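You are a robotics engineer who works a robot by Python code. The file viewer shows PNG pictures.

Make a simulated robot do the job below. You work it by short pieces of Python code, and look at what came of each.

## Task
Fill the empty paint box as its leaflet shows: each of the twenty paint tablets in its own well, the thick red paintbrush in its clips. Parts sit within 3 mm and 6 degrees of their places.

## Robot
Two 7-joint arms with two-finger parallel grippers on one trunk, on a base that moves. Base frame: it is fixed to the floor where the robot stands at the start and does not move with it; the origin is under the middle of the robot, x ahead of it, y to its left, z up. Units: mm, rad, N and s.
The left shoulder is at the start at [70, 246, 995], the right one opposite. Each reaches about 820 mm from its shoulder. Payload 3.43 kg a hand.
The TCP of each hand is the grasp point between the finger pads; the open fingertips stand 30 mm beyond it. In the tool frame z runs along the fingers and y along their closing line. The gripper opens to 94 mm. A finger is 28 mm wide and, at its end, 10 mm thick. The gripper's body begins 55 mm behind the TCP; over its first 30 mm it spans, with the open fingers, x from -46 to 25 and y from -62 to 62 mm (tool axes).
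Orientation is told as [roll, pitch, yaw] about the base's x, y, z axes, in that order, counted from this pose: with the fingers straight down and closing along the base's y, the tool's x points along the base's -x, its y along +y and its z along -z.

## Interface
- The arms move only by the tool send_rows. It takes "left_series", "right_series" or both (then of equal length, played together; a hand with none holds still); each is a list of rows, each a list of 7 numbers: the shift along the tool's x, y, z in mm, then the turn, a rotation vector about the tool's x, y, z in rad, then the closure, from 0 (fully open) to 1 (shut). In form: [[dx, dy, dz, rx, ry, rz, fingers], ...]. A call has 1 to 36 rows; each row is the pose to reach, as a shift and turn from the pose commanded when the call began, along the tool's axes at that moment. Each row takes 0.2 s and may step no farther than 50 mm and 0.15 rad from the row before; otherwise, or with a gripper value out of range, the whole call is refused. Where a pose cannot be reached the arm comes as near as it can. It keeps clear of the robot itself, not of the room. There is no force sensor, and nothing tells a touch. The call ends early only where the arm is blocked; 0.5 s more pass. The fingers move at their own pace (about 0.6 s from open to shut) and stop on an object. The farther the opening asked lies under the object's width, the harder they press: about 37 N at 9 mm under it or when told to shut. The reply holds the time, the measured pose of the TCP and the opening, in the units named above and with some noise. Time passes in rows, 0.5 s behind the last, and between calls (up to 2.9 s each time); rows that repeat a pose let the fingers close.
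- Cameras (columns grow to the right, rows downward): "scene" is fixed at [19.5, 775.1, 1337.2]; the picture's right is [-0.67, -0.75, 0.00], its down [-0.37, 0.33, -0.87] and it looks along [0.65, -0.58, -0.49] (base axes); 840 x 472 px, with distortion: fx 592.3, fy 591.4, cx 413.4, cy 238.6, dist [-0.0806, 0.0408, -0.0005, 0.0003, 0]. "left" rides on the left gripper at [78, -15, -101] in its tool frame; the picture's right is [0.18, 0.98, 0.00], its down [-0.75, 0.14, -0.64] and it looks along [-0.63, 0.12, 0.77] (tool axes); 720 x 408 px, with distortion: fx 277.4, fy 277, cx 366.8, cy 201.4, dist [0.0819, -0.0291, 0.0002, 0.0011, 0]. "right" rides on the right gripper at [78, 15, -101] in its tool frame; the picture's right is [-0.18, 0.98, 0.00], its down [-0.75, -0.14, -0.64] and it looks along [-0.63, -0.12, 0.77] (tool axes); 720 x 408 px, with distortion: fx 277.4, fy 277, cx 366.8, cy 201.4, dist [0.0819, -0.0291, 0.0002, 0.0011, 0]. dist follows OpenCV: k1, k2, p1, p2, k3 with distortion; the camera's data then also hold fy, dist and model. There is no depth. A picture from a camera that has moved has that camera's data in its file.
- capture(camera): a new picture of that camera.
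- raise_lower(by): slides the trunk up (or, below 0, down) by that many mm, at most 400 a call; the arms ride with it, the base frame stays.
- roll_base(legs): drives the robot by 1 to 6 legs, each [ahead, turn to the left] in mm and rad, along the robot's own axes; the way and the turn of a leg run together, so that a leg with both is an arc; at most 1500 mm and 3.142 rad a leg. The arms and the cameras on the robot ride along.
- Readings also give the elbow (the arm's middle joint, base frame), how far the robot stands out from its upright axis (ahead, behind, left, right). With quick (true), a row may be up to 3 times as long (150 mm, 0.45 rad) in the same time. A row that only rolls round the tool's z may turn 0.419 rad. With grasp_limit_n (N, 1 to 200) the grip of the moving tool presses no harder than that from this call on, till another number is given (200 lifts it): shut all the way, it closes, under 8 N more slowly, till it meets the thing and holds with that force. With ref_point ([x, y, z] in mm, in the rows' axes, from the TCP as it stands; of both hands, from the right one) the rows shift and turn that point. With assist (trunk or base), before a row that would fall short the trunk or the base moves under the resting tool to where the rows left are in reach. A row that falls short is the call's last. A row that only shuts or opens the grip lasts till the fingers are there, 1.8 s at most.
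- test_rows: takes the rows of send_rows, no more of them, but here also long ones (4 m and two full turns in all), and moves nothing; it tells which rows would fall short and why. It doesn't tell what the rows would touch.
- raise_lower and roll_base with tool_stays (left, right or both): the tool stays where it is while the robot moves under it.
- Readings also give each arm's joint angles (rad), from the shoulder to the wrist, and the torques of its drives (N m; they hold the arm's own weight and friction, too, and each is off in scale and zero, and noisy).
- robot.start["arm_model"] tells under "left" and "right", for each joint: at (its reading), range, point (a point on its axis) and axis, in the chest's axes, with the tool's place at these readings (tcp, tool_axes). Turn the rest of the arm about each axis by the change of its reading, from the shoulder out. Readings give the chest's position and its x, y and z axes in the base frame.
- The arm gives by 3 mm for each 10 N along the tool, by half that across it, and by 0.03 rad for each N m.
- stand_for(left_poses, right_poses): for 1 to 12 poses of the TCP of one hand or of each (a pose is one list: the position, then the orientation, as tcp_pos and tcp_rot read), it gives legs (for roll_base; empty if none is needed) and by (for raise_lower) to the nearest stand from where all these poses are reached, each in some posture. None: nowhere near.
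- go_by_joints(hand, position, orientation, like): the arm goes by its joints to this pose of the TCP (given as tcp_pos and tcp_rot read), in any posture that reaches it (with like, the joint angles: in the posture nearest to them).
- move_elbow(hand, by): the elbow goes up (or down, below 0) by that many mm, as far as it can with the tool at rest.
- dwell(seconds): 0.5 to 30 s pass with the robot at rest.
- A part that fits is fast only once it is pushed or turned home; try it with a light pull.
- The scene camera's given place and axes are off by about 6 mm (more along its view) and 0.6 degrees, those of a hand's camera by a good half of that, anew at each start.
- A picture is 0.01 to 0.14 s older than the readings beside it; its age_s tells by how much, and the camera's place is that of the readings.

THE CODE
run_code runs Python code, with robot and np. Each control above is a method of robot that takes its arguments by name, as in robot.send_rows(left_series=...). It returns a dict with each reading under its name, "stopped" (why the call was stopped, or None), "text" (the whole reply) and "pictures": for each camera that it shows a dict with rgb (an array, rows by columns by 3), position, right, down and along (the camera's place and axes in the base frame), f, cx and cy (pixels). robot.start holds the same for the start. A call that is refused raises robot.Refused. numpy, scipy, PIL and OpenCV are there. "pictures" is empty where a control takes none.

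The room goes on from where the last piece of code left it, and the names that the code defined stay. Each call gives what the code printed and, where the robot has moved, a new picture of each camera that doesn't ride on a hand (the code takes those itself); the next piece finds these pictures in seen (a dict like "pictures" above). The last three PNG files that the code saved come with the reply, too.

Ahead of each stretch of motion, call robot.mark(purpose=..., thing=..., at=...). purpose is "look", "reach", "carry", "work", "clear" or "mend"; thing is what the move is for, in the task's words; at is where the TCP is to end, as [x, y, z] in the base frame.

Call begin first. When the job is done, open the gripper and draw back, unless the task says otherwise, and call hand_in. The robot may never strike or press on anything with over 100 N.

Request:
begin()

```text
The code runs in /workdir/runs/start0.
time_s: 0.0
left_tcp_pos: [330.9, 141.3, 1065.1]
left_tcp_rot: [0.0, 0.0, 0.002]
left_finger_gap: 94.1
left_joint angles: [2.581, 0.813, 1.332, 2.025, 1.649, 2.164, -2.697]
left_joint torques: [8.86, -2.63, 5.38, -5.55, 0.05, 0.05, 0.0]
left_elbow: [191.8, 435.6, 1175.9]
right_tcp_pos: [380.8, -187.3, 1048.7]
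right_tcp_rot: [0.004, -0.003, 0.002]
right_finger_gap: 94.0
right_joint angles: [2.96, 0.689, 0.73, 1.958, -0.031, -1.871, 1.395]
right_joint torques: [11.5, -2.4, 5.38, -6.92, -0.08, 0.08, -0.07]
right_elbow: [134.7, -415.1, 1222.3]
trunk travel left (down, up): [-575.0, 265.0]
robot x, y, heading: [-0.3, -3.8, 0.004]
stands out: [434.0, 272.0, 506.0, 493.0]
chest position: [0.7, -0.3, 994.2]
chest axes: [[1.0, 0.0, -0.0001], [0.0, 1.0, 0.0], [0.0001, 0.0, 1.0]]
at 0 s; pictures: scene
```

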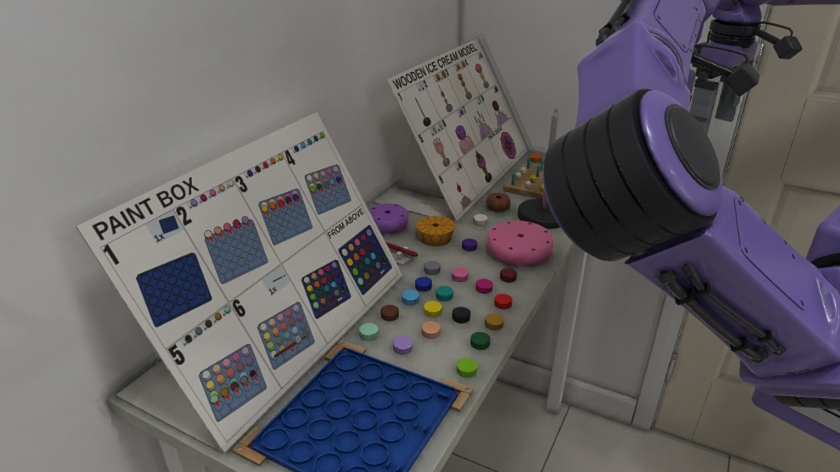

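```python
from PIL import Image
import cv2, json
print({k:(v if k not in('pictures','arm_model','text') else None) for k,v in robot.start.items()})
print(robot.start['arm_model'])
P={}
for c in ['scene','left','right']:
    r=robot.capture(camera=c)
    P[c]=r['pictures'][c]
    print(c,{k:v for k,v in P[c].items() if k!='rgb'})
    im=Image.fromarray(P[c]['rgb']); im.resize((im.width*2,im.height*2),Image.LANCZOS).save(c+'.png')
```

```text
{'stopped': None, 'text': None, 'time_s': 0.0, 'left_tcp_pos': [330.9, 141.3, 1065.1], 'left_tcp_rot': [0.0, 0.0, 0.002], 'left_finger_gap': 94.1, 'left_joint angles': [2.581, 0.813, 1.332, 2.025, 1.649, 2.164, -2.697], 'left_joint torques': [8.86, -2.63, 5.38, -5.55, 0.05, 0.05, 0.0], 'left_elbow': [191.8, 435.6, 1175.9], 'right_tcp_pos': [380.8, -187.3, 1048.7], 'right_tcp_rot': [0.004, -0.003, 0.002], 'right_finger_gap': 94.0, 'right_joint angles': [2.96, 0.689, 0.73, 1.958, -0.031, -1.871, 1.395], 'right_joint torques': [11.5, -2.4, 5.38, -6.92, -0.08, 0.08, -0.07], 'right_elbow': [134.7, -415.1, 1222.3], 'trunk travel left (down, up)': [-575.0, 265.0], 'robot x, y, heading': [-0.3, -3.8, 0.004], 'stands out': [434.0, 272.0, 506.0, 493.0], 'chest position': [0.7, -0.3, 994.2], 'chest axes': [[1.0, 0.0, -0.0001], [0.0, 1.0, 0.0], [0.0001, 0.0, 1.0]], 'pictures': None, 'arm_model': None}
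{'left': {'at': [2.58099, 0.81385, 1.33116, 2.02423, 1.64934, 2.16421, -2.69741], 'range': [[-1.15192, 2.96706], [-0.40143, 2.56563], [-2.56563, 2.56563], [0.03491, 2.51327], [-2.86234, 2.86234], [-2.86234, 2.86234], [-3.00197, 3.00197]], 'point': [[69.9, 177.1, 0.1], [69.9, 246.3, 0.1], [101.6, 309.4, 50.6], [192.7, 437.0, 182.5], [248.3, 349.4, 222.2], [329.8, 140.6, 260.8], [329.8, 140.6, 205.8]], 'axis': [[0.0, -1.0, 0.0], [-0.847, 0.0, 0.5317], [-0.3651, -0.7269, -0.5816], [0.731, 0.163, -0.6626], [-0.3583, 0.9181, -0.1694], [0.3718, 0.7822, 0.5], [-0.0001, 0.0003, 1.0]], 'slides': [False, False, False, False, False, False, False], 'tcp': [329.8, 140.6, 70.8], 'tool_axes': [[-1.0, -0.0004, -0.0001], [-0.0004, 1.0, -0.0003], [0.0001, -0.0003, -1.0]]}, 'right': {'at': [2.96008, 0.68906, 0.72902, 1.95913, -0.03072, -1.87134, 1.39365], 'range': [[-1.15192, 2.96706], [-0.40143, 2.56563], [-2.56563, 2.56563], [0.03491, 2.51327], [-2.86234, 2.86234], [-2.86234, 2.86234], [-3.00197, 3.00197]], 'point': [[69.9, -177.1, 0.1], [69.9, -246.3, 0.1], [82.0, -301.5, 66.0], [134.2, -415.1, 228.3], [221.8, -350.1, 249.4], [380.3, -187.1, 243.4], [380.4, -187.1, 188.4]], 'axis': [[0.0, -1.0, 0.0], [0.9836, 0.0, -0.1804], [0.1393, -0.6358, 0.7592], [-0.5696, 0.5757, 0.5866], [0.697, 0.7166, -0.0265], [0.8532, -0.1504, -0.4994], [0.0012, 0.0013, -1.0]], 'slides': [False, False, False, False, False, False, False], 'tcp': [380.5, -186.9, 53.4], 'tool_axes': [[-1.0, -0.0018, -0.0012], [-0.0018, 1.0, 0.0013], [0.0012, 0.0013, -1.0]]}}
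scene {'position': array([  19.5,  775.1, 1337.2]), 'right': array([-0.6657, -0.7462,  0.    ]), 'down': array([-0.3667,  0.3272, -0.8709]), 'along': array([ 0.6499, -0.5798, -0.4914]), 'f': 592.3, 'cx': 413.4, 'cy': 238.6, 'fy': 591.4, 'dist': array([-0.0806,  0.0408, -0.0005,  0.0003,  0.    ]), 'model': 'radial', 'age_s': 0.021}
left {'position': array([ 251.7,  125.4, 1166. ]), 'right': array([-1.845e-01,  9.828e-01, -1.000e-04]), 'down': array([0.7539, 0.1416, 0.6415]), 'along': array([ 0.6305,  0.1182, -0.7671]), 'f': 277.4, 'cx': 366.8, 'cy': 201.4, 'fy': 277.0, 'dist': array([ 0.0819, -0.0291,  0.0002,  0.0011,  0.    ]), 'model': 'radial', 'age_s': 0.032}
right {'position': array([ 303.8, -172.3, 1148.6]), 'right': array([0.183 , 0.9831, 0.0016]), 'down': array([ 0.7536, -0.1413,  0.6419]), 'along': array([ 0.6313, -0.1163, -0.7667]), 'f': 277.4, 'cx': 366.8, 'cy': 201.4, 'fy': 277.0, 'dist': array([ 0.0819, -0.0291,  0.0002,  0.0011,  0.    ]), 'model': 'radial', 'age_s': 0.027}
at 0 s; pictures: scene.png, left.png, right.png
```

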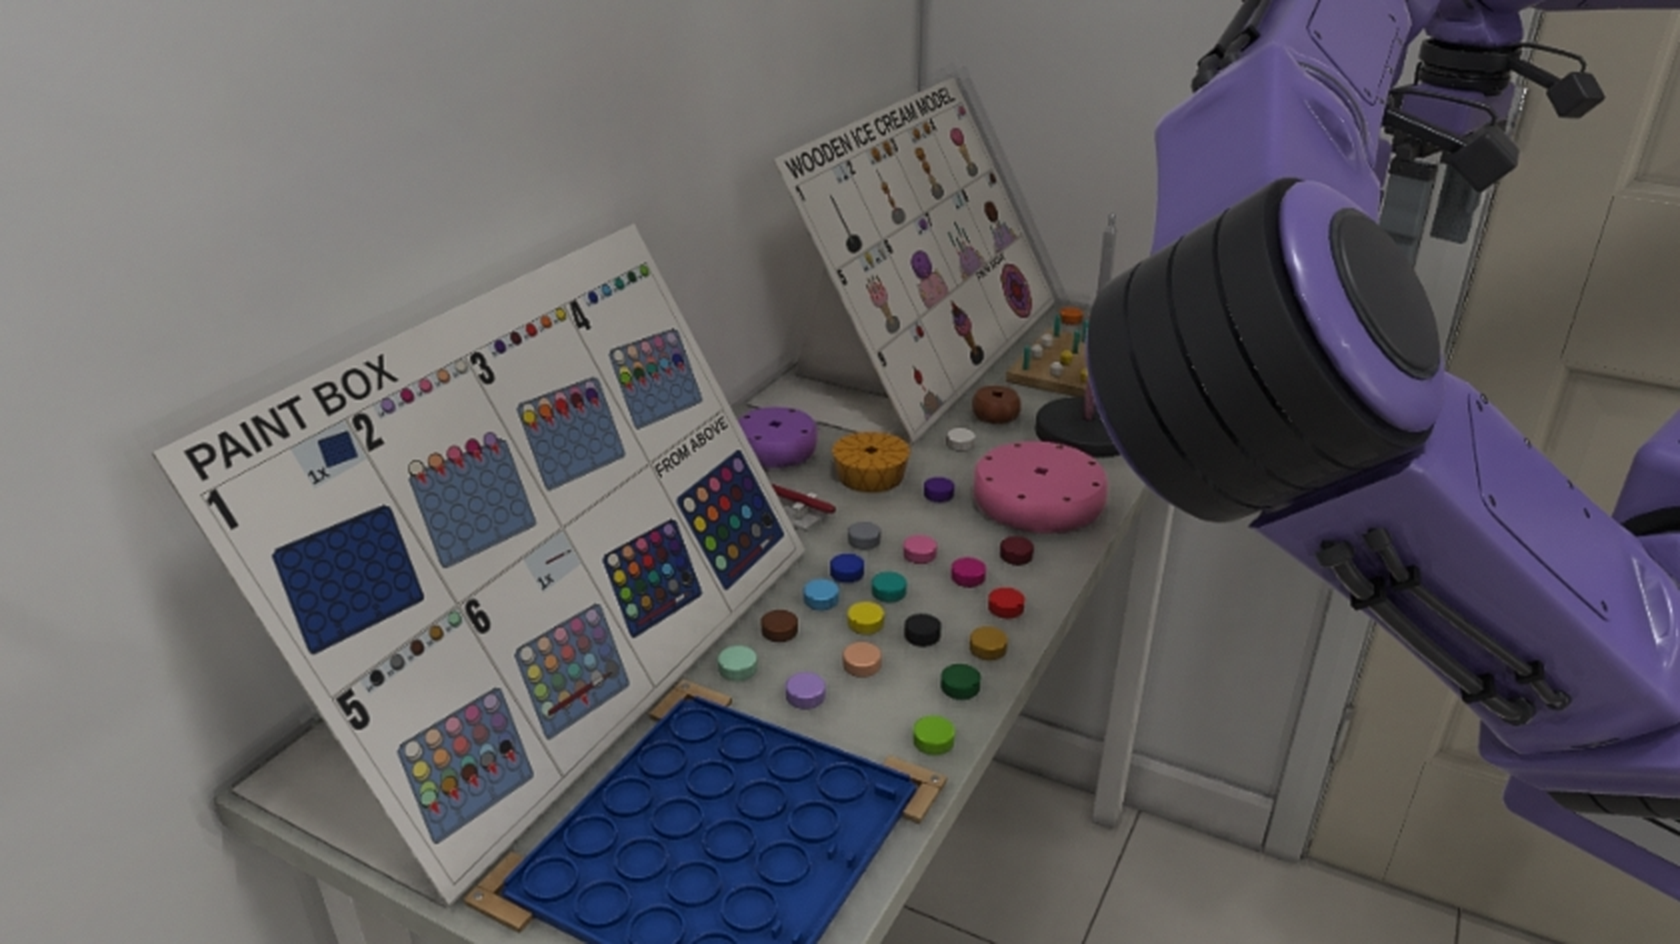

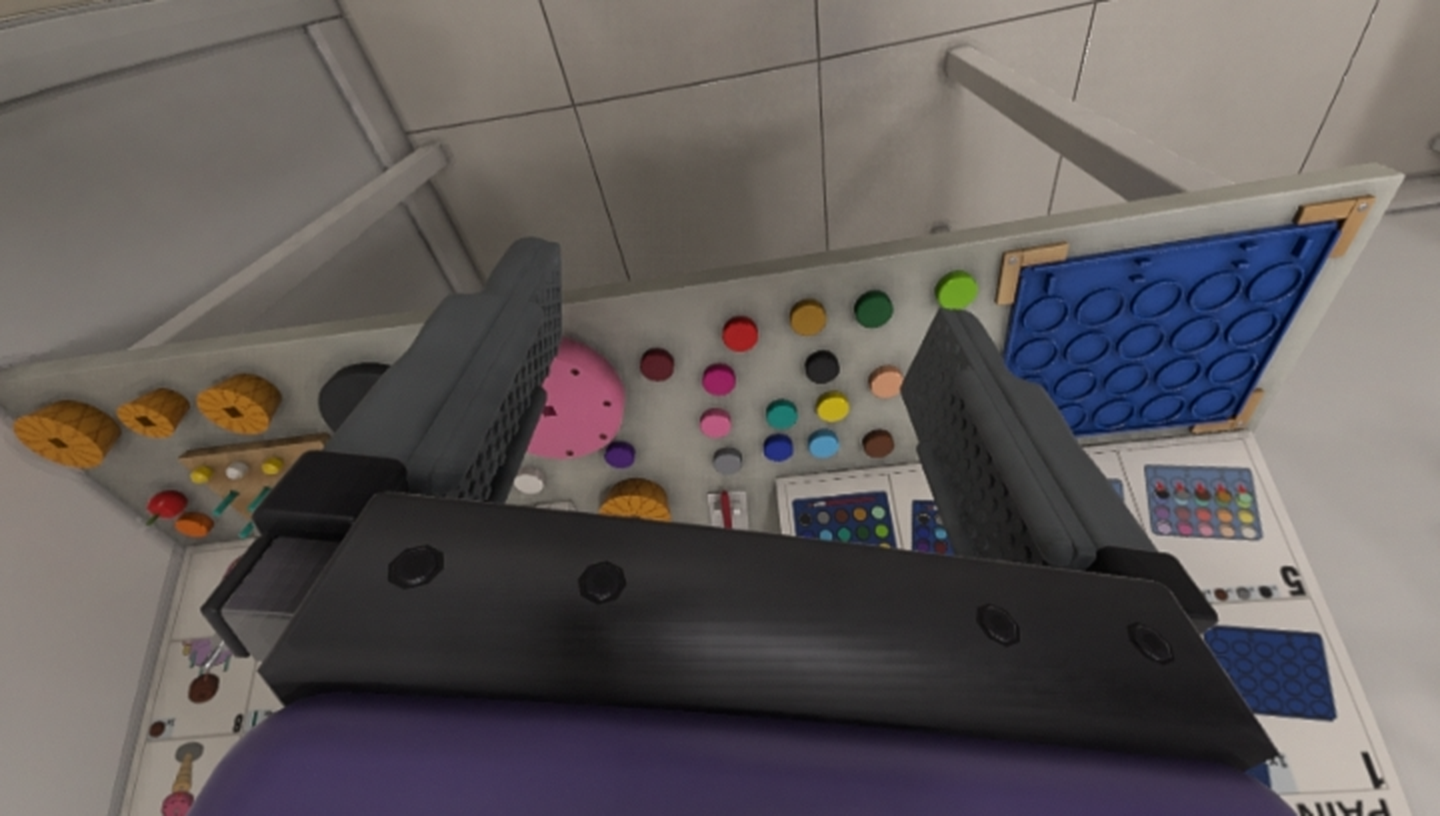

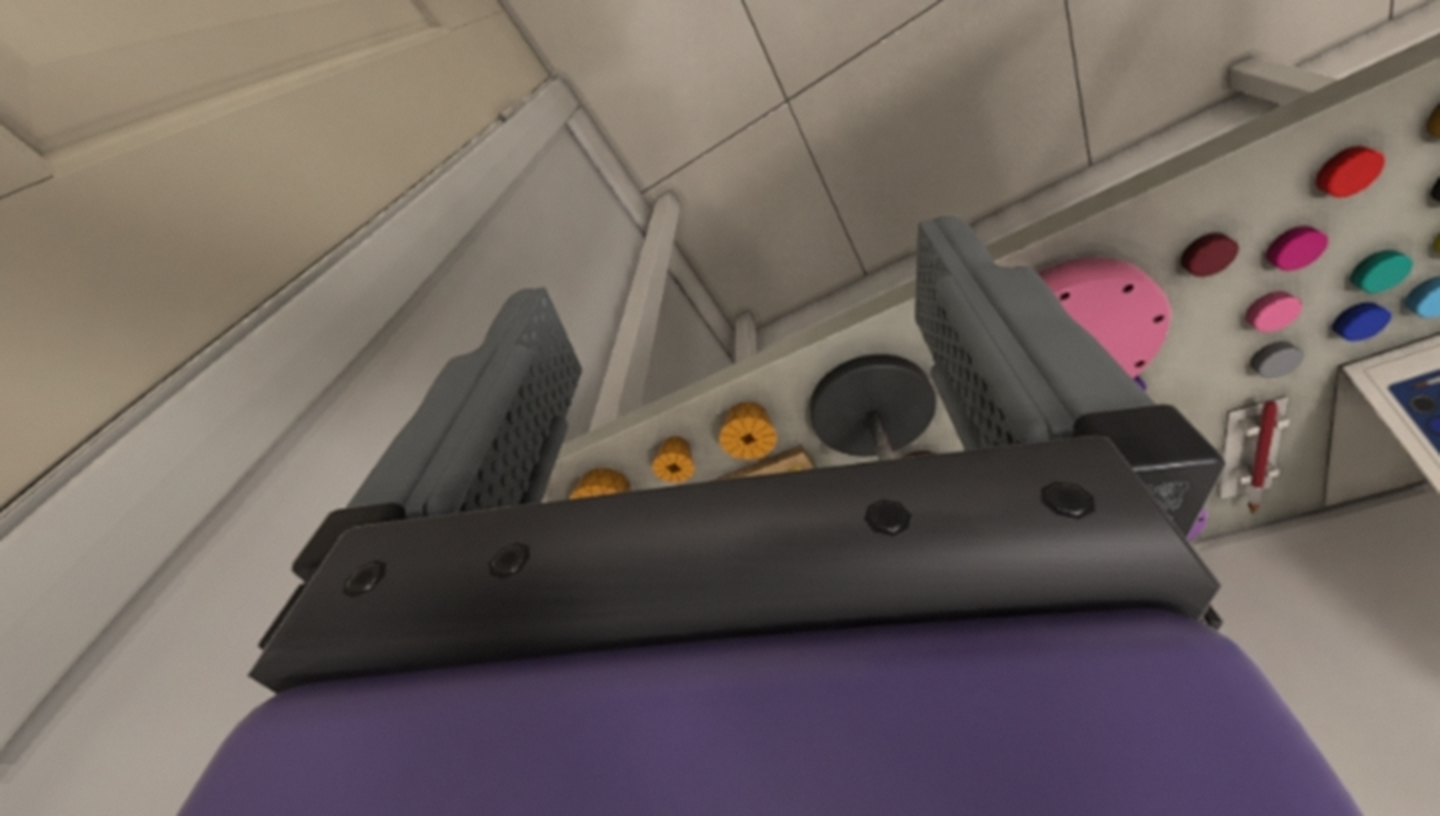

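```python
def cap(c,n=1):
    ps=[robot.capture(camera=c) for i in range(n)]
    p=dict(ps[-1]['pictures'][c])
    p['rgb']=np.mean([q['pictures'][c]['rgb'].astype(float) for q in ps],0)
    for k in ['position','right','down','along']:
        p[k]=np.mean([q['pictures'][c][k] for q in ps],0)
    p['reads']=ps
    return p
def save(p,name,box=None,s=2,gain=1.0):
    a=p['rgb'] if isinstance(p,dict) else p
    a=np.clip(a*gain,0,255).astype(np.uint8)
    im=Image.fromarray(a)
    if box: im=im.crop(box)
    im.resize((int(im.width*s),int(im.height*s)),Image.BICUBIC).save(name)
S0=cap('scene',8); L0=cap('left',8); R0=cap('right',8)
print(S0['reads'][-1].keys(), S0['reads'][-1]['time_s'])
save(S0,'a.png',(160,110,410,330),6,1.3)
save(S0,'b.png',(170,260,410,440),6,1.3)
save(S0,'c.png',(340,130,600,390),5,1.3)
```

```text
Traceback (most recent call last):
  File "code2", line 17, in <module>
    print(S0['reads'][-1].keys(), S0['reads'][-1]['time_s'])
                                  ~~~~~~~~~~~~~~~^^^^^^^^^^
KeyError: 'time_s'
at 0 s; pictures: none, as the robot has not moved
```

```python
print(S0['reads'][-1].keys(), S0['reads'][-1]['text'])
save(S0,'a.png',(160,110,410,330),6,1.3)
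save(S0,'b.png',(170,260,410,440),6,1.3)
save(S0,'c.png',(340,130,600,390),5,1.3)
```

```text
dict_keys(['stopped', 'text', 'taken', 'pictures']) taken
at 0 s; pictures: a.png, b.png, c.png
```

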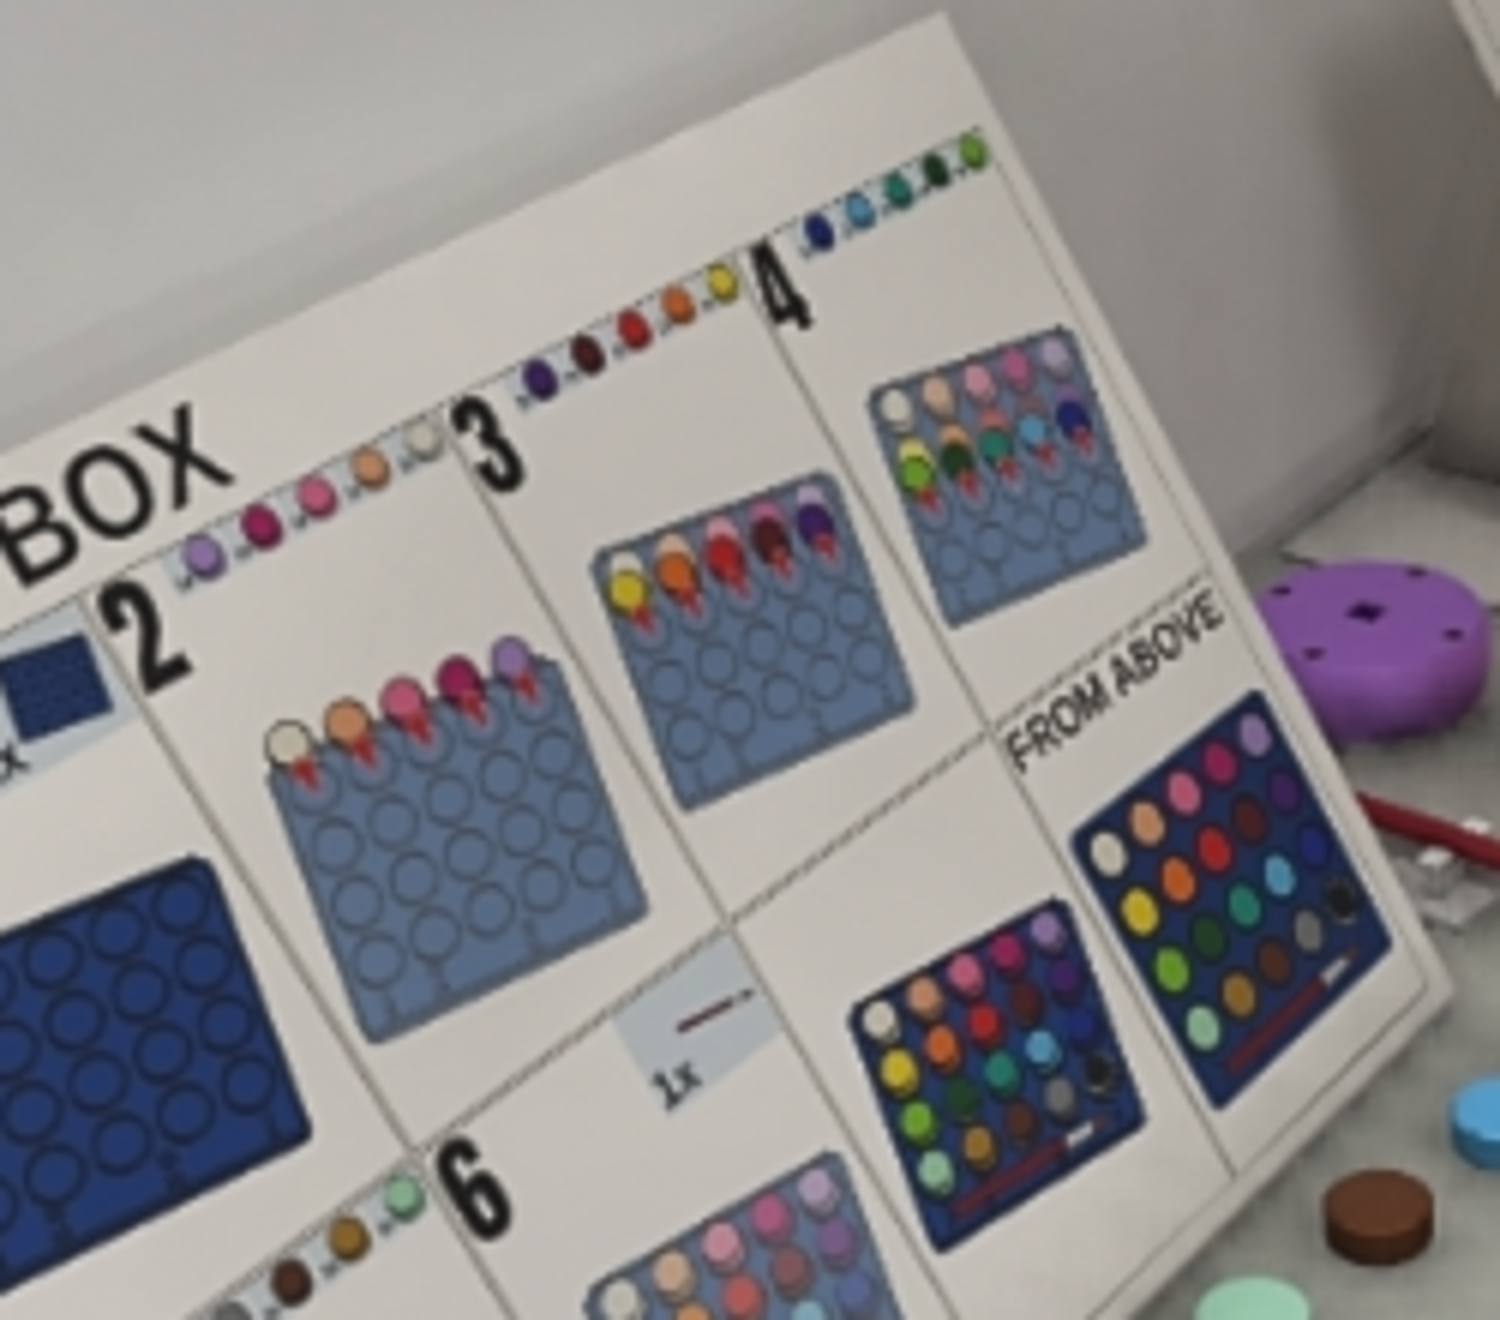

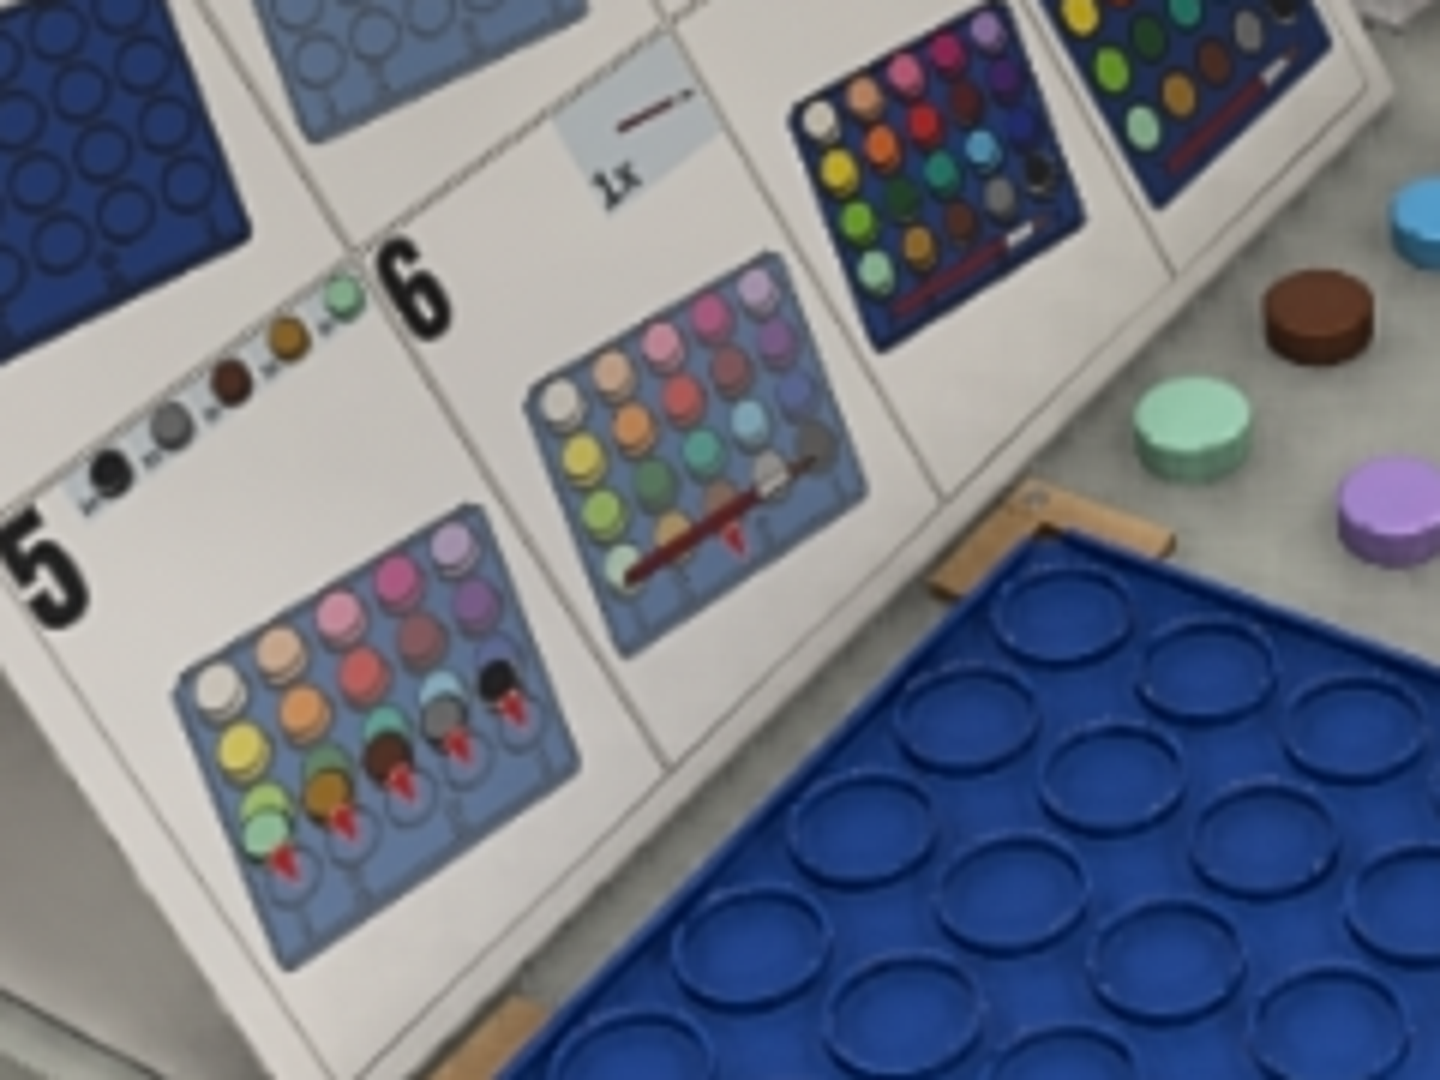

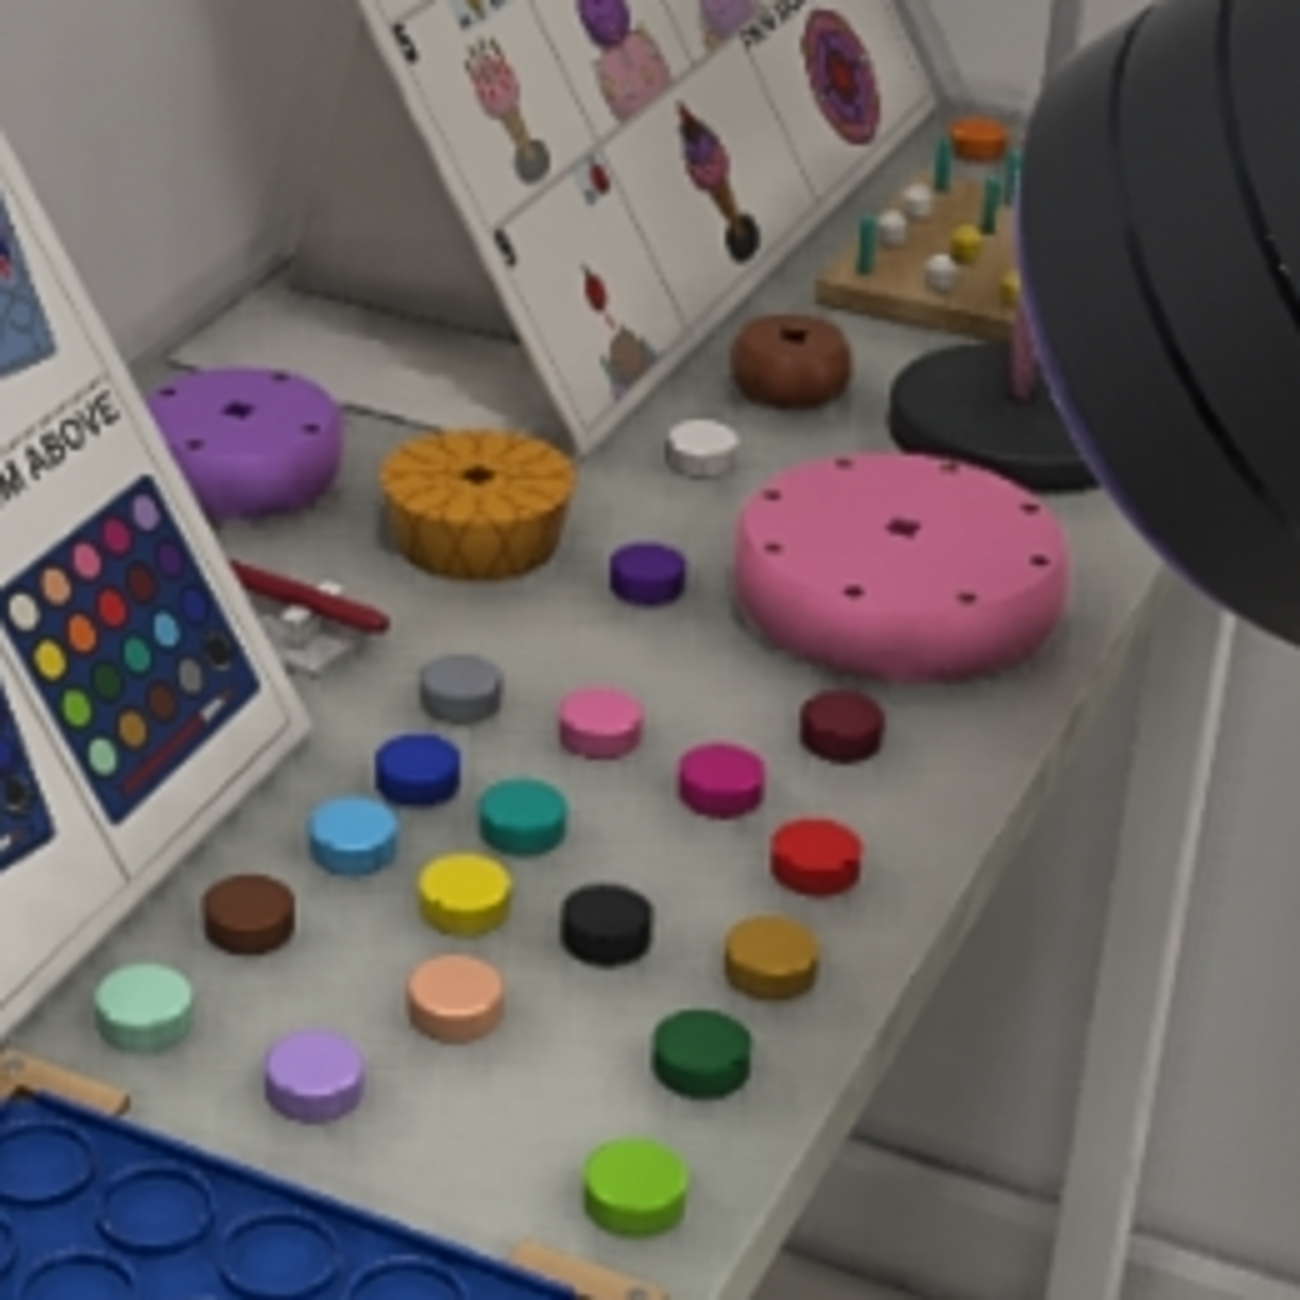

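```python
save(L0,'a.png',(480,70,720,250),6,1.3)
save(L0,'b.png',(240,110,500,290),6,1.3)
save(L0,'c.png',(0,150,260,330),6,1.3)
```

```text
at 0 s; pictures: a.png, b.png, c.png
```

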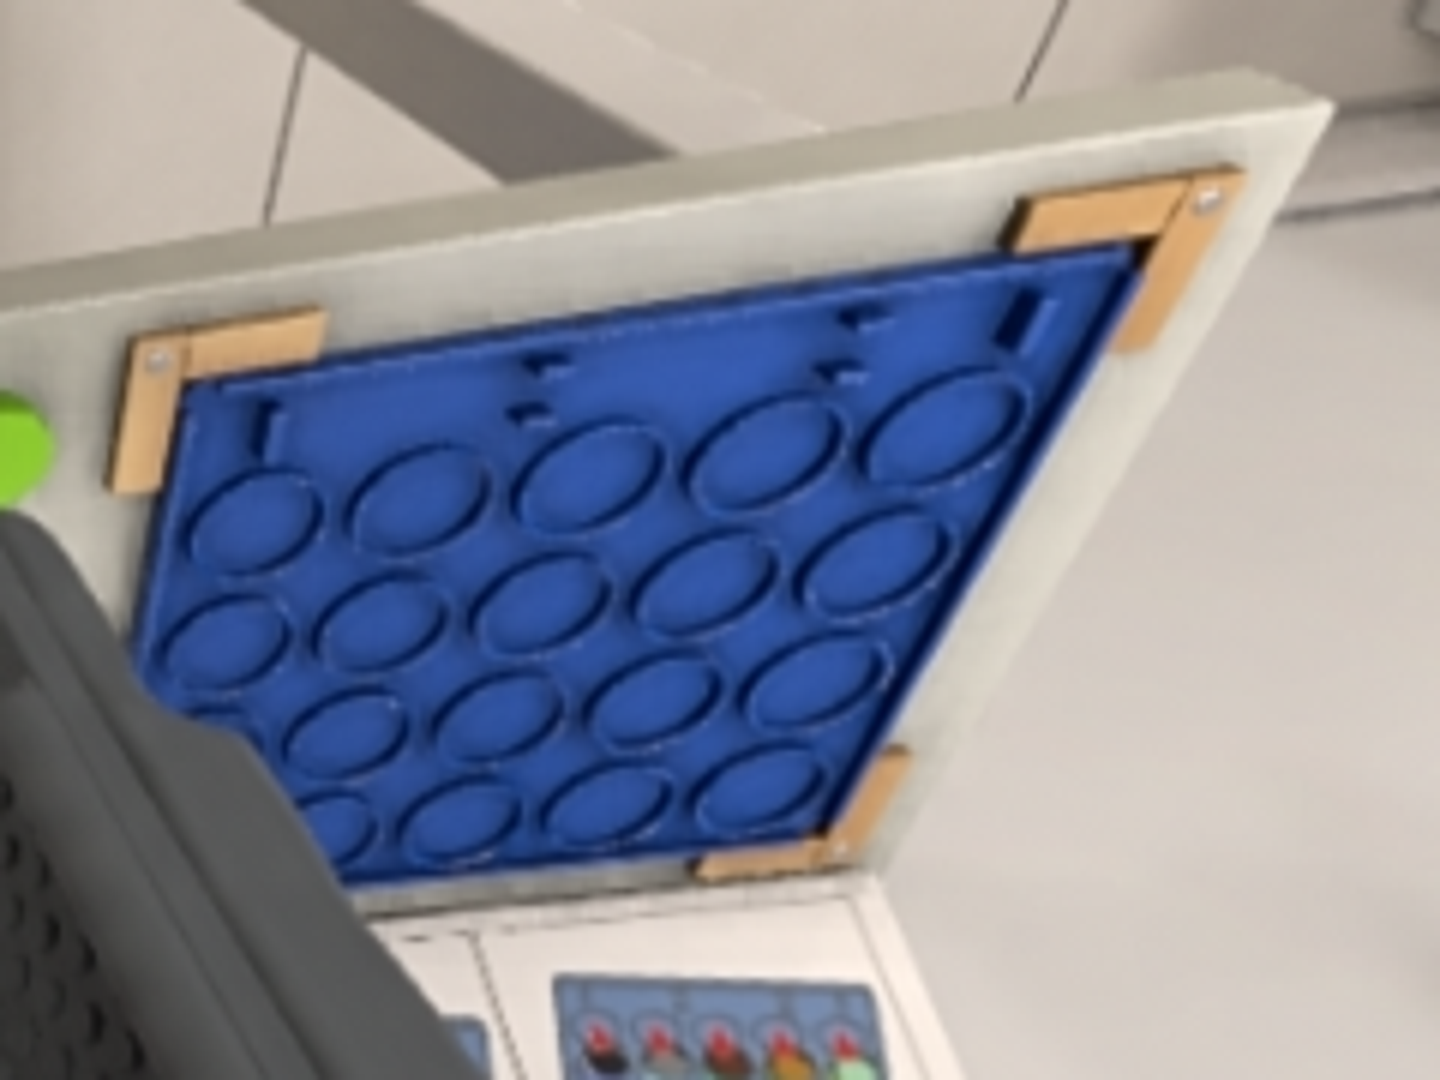

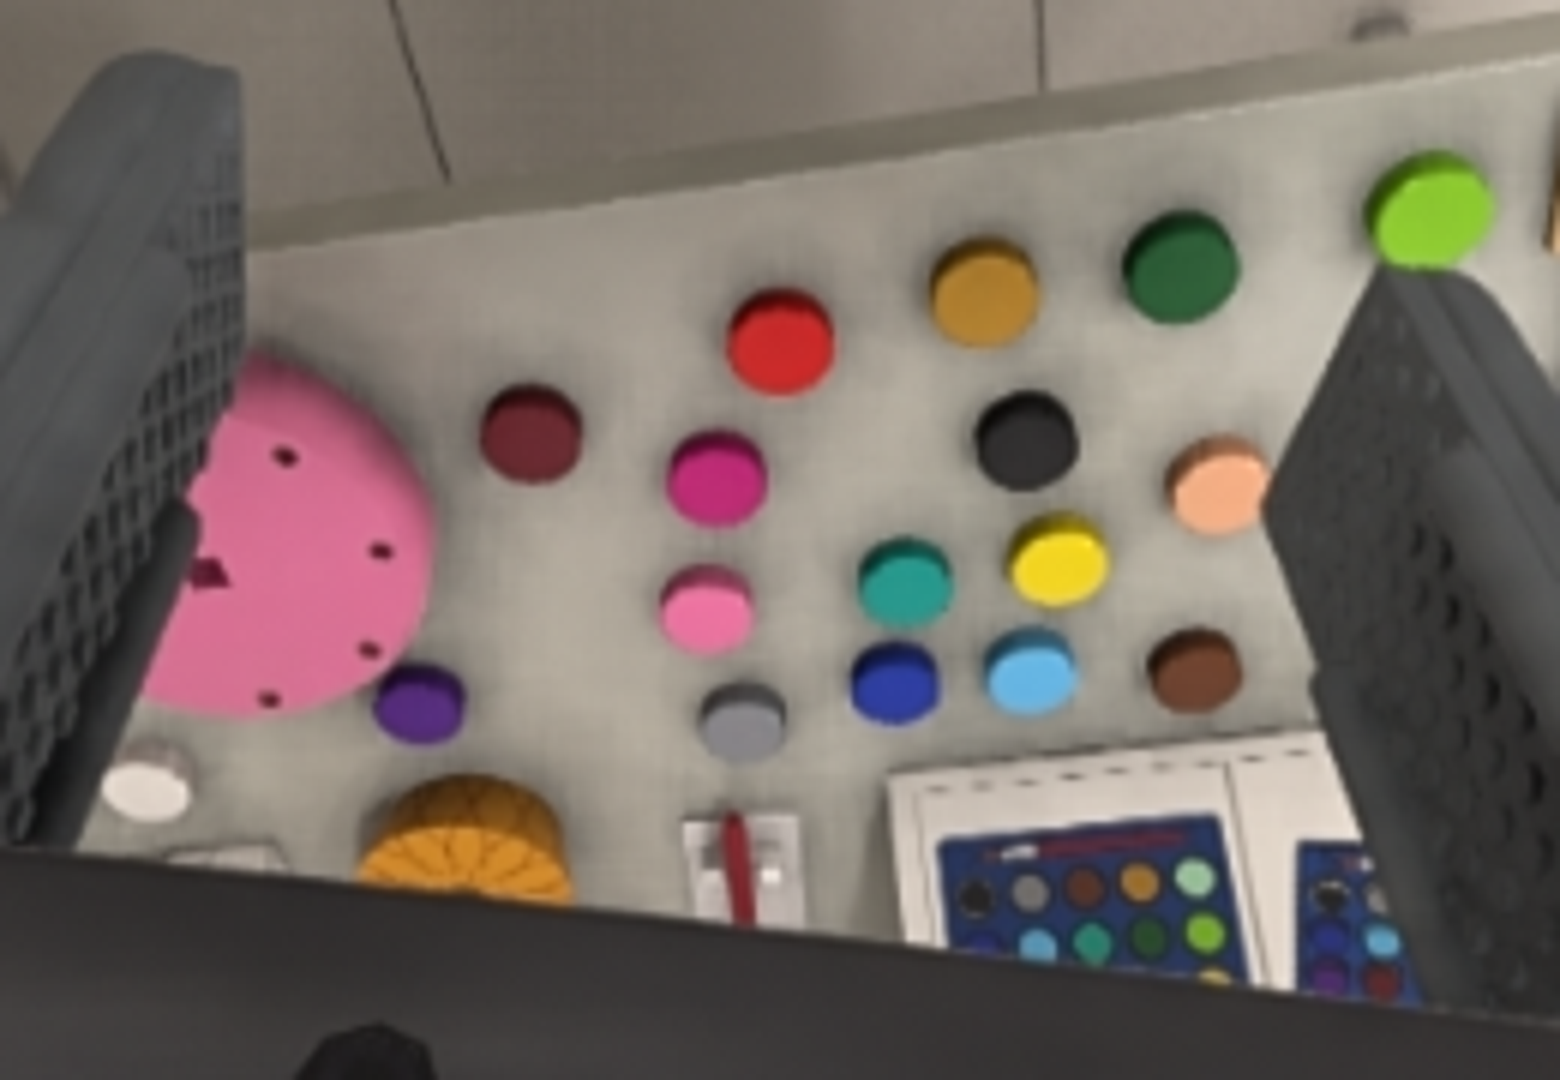

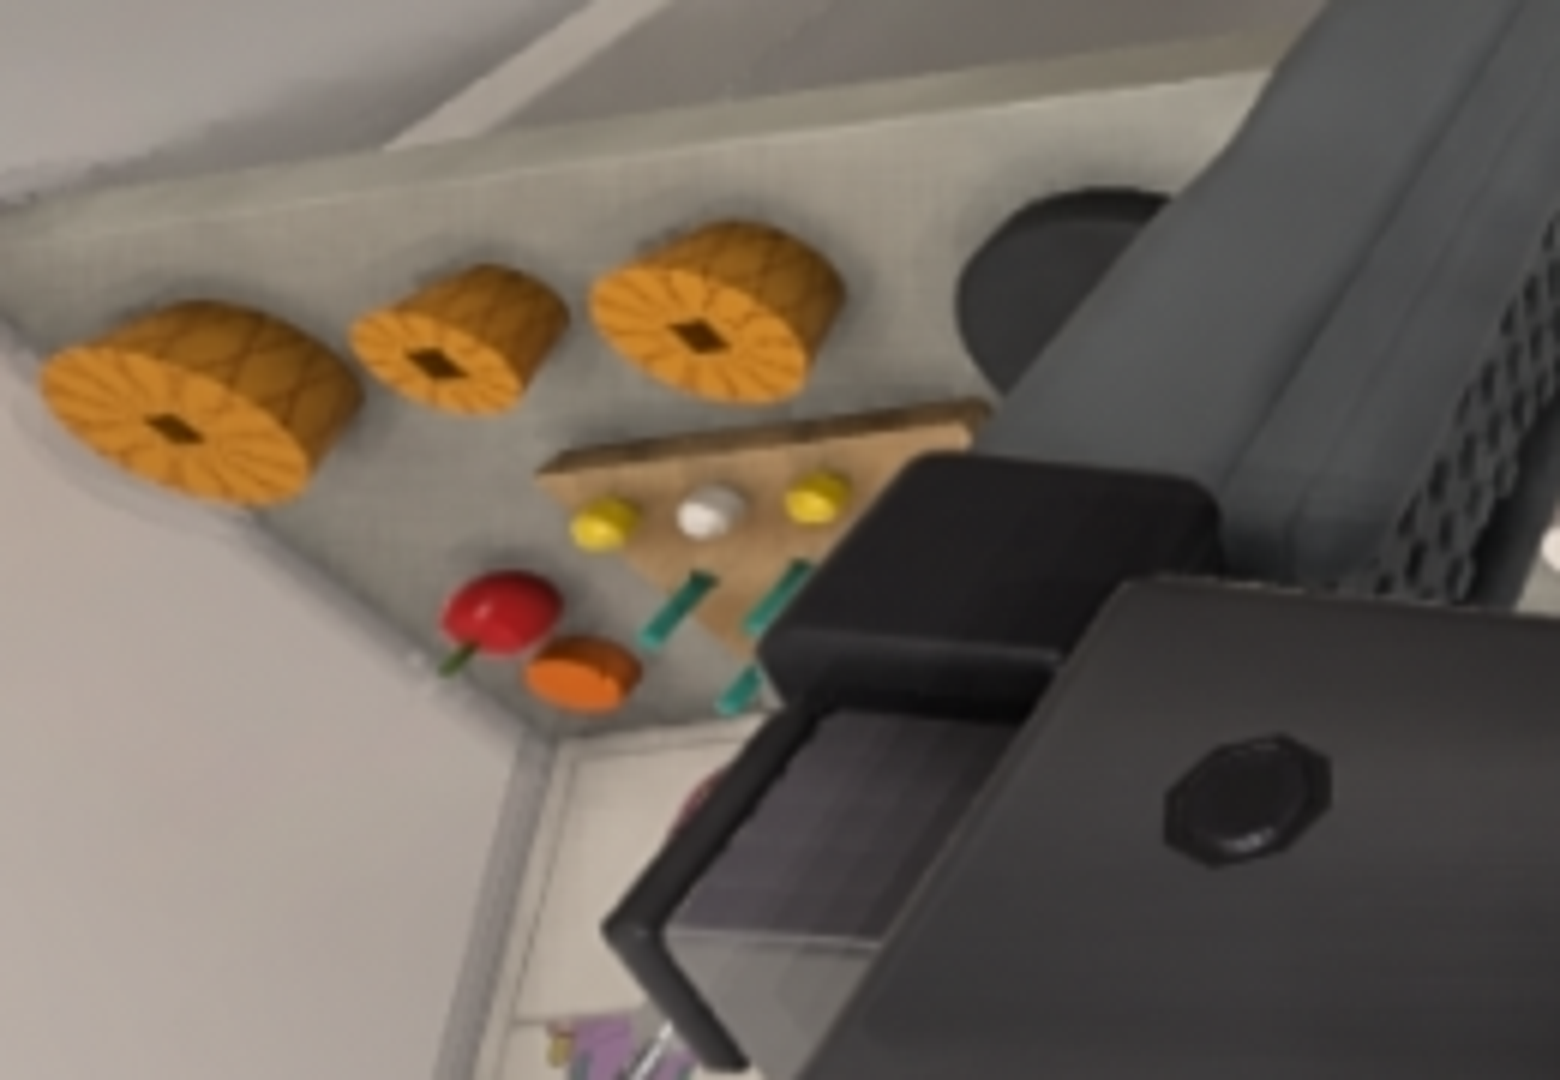

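```python
from scipy.spatial.transform import Rotation as Rot
from scipy.optimize import least_squares
def Kof(p): return np.array([[p['f'],0,p['cx']],[0,p['fy'],p['cy']],[0,0,1.]])
def Rof(p):
    R=np.array([p['right'],p['down'],p['along']],float)
    u,s,v=np.linalg.svd(R); return u@v
def ray(p,uv):
    uv=np.array(uv,float).reshape(-1,1,2)
    n=cv2.undistortPointsIter(uv,Kof(p),np.array(p['dist'],float),None,None,(3,50,1e-9)).reshape(-1,2)
    d=np.c_[n,np.ones(len(n))]@Rof(p)
    return d/np.linalg.norm(d,axis=1)[:,None]
def proj(p,X):
    X=np.array(X,float).reshape(-1,3)
    c=(X-p['position'])@Rof(p).T
    x=c[:,0]/c[:,2]; y=c[:,1]/c[:,2]; k1,k2,p1,p2,k3=p['dist']
    r2=x*x+y*y; f=1+k1*r2+k2*r2*r2+k3*r2**3
    xd=x*f+2*p1*x*y+p2*(r2+2*x*x); yd=y*f+p1*(r2+2*y*y)+2*p2*x*y
    return np.c_[p['f']*xd+p['cx'],p['fy']*yd+p['cy']]
def onz(p,uv,z):
    d=ray(p,uv); t=(z-p['position'][2])/d[:,2]
    return p['position']+d*t[:,None]
def tri(obs):
    A=np.zeros((3,3)); b=np.zeros(3)
    for p,uv in obs:
        d=ray(p,uv)[0]; M=np.eye(3)-np.outer(d,d); A+=M; b+=M@p['position']
    X=np.linalg.solve(A,b)
    return X,[np.round(proj(p,X)[0]-uv,1) for p,uv in obs]
def cr(u,v,x0,y0,s): return np.array([x0+u/s-0.5,y0+v/s-0.5])
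sc={'white':(702,440),'violet':(648,563),'grey':(461,678),'pink':(601,711),'maroon':(842,714),'dblue':(417,758),'magenta':(722,768),'teal':(523,805),'lblue':(353,824),'red':(816,846),'yellow':(465,881),'black':(607,912),'brown':(249,902),'ochre':(772,944),'mint':(144,994),'peach':(456,985),'dgreen':(702,1040),'lavender':(314,1063),'lime':(636,1173),'orange':(979,133)}
sc={k:cr(*v,340,130,5) for k,v in sc.items()}
lf={'white':(146,791),'violet':(419,710),'grey':(742,729),'pink':(706,617),'maroon':(531,441),'dblue':(895,690),'magenta':(717,486),'teal':(906,589),'lblue':(1031,680),'red':(781,349),'yellow':(1060,568),'black':(1027,447),'brown':(1196,677),'ochre':(986,301),'peach':(1222,493),'dgreen':(1183,275),'lime':(1434,219)}
lf={k:cr(*v,240,110,6) for k,v in lf.items()}
lf['orange']=cr(572,686,0,150,6)
rt={'red':(1353,174),'maroon':(1212,257),'magenta':(1299,250),'pink':(1275,314),'teal':(1384,273),'dblue':(1364,323),'grey':(1279,361)}
rt={k:cr(*v,0,0,2) for k,v in rt.items()}
np.set_printoptions(precision=1,suppress=True,linewidth=160)
for k in sc:
    obs=[(S0,sc[k])]
    if k in lf: obs.append((L0,lf[k]))
    if k in rt: obs.append((R0,rt[k]))
    if len(obs)>1: print(k,*tri(obs))
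save(R0,'a.png',(560,60,720,290),6,1.3)
save(S0,'b.png',(220,330,490,472),6,1.3)
save(S0,'c.png',(440,80,600,260),7,1.3)
```

```text
white [684.8   7.  809.8] [array([1.3, 2.4]), array([-0.4,  2.8])]
violet [634.6  89.3 808.2] [array([1.6, 2.6]), array([-0.2,  2.9])]
grey [631.8 185.  797.8] [array([1. , 4.2]), array([-2.4,  1.2]), array([4. , 2.3])]
pink [585.5 165.1 798.6] [array([0.7, 4. ]), array([-2.9,  1.1]), array([4.6, 1.9])]
maroon [529.7 107.5 799.5] [array([0.8, 4. ]), array([-3.3,  1.3]), array([4.4, 1.7])]
dblue [606.2 228.7 797.5] [array([1. , 4.2]), array([-2.5,  1.2]), array([4.5, 2.1])]
magenta [535.8 160.  798.7] [array([0.8, 3.9]), array([-3.2,  1. ]), array([5. , 1.7])]
teal [564.5 221.6 797.7] [array([0.9, 4. ]), array([-2.8,  1.2]), array([5. , 1.6])]
lblue [589.  271.1 804.3] [array([1.3, 2.1]), array([-0.1,  2.1])]
red [488.2 169.2 798.4] [array([0.6, 3.4]), array([-3.2,  1.1]), array([5.2, 0.9])]
yellow [543.3 266.2 805.1] [array([1.4, 1.9]), array([-0.1,  2.1])]
black [503.8 244.8 804.9] [array([1.5, 1.8]), array([-0. ,  2.2])]
brown [580.3 320.5 802.8] [array([1.5, 2.3]), array([-0.1,  2.3])]
ochre [459.9 221.  806.6] [array([1.3, 1.3]), array([-0. ,  1.8])]
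peach [509.4 301.9 804.1] [array([1.4, 1.7]), array([-0.1,  1.9])]
dgreen [445.  267.3 804.6] [array([1.3, 1.3]), array([-0.1,  1.8])]
lime [419.8 320.8 803.9] [array([1.2, 1.2]), array([-0.1,  1.5])]
orange [ 798.9 -308.7  817.8] [array([1.1, 2.9]), array([-1.5,  3.8])]
at 0 s; pictures: a.png, b.png, c.png
```

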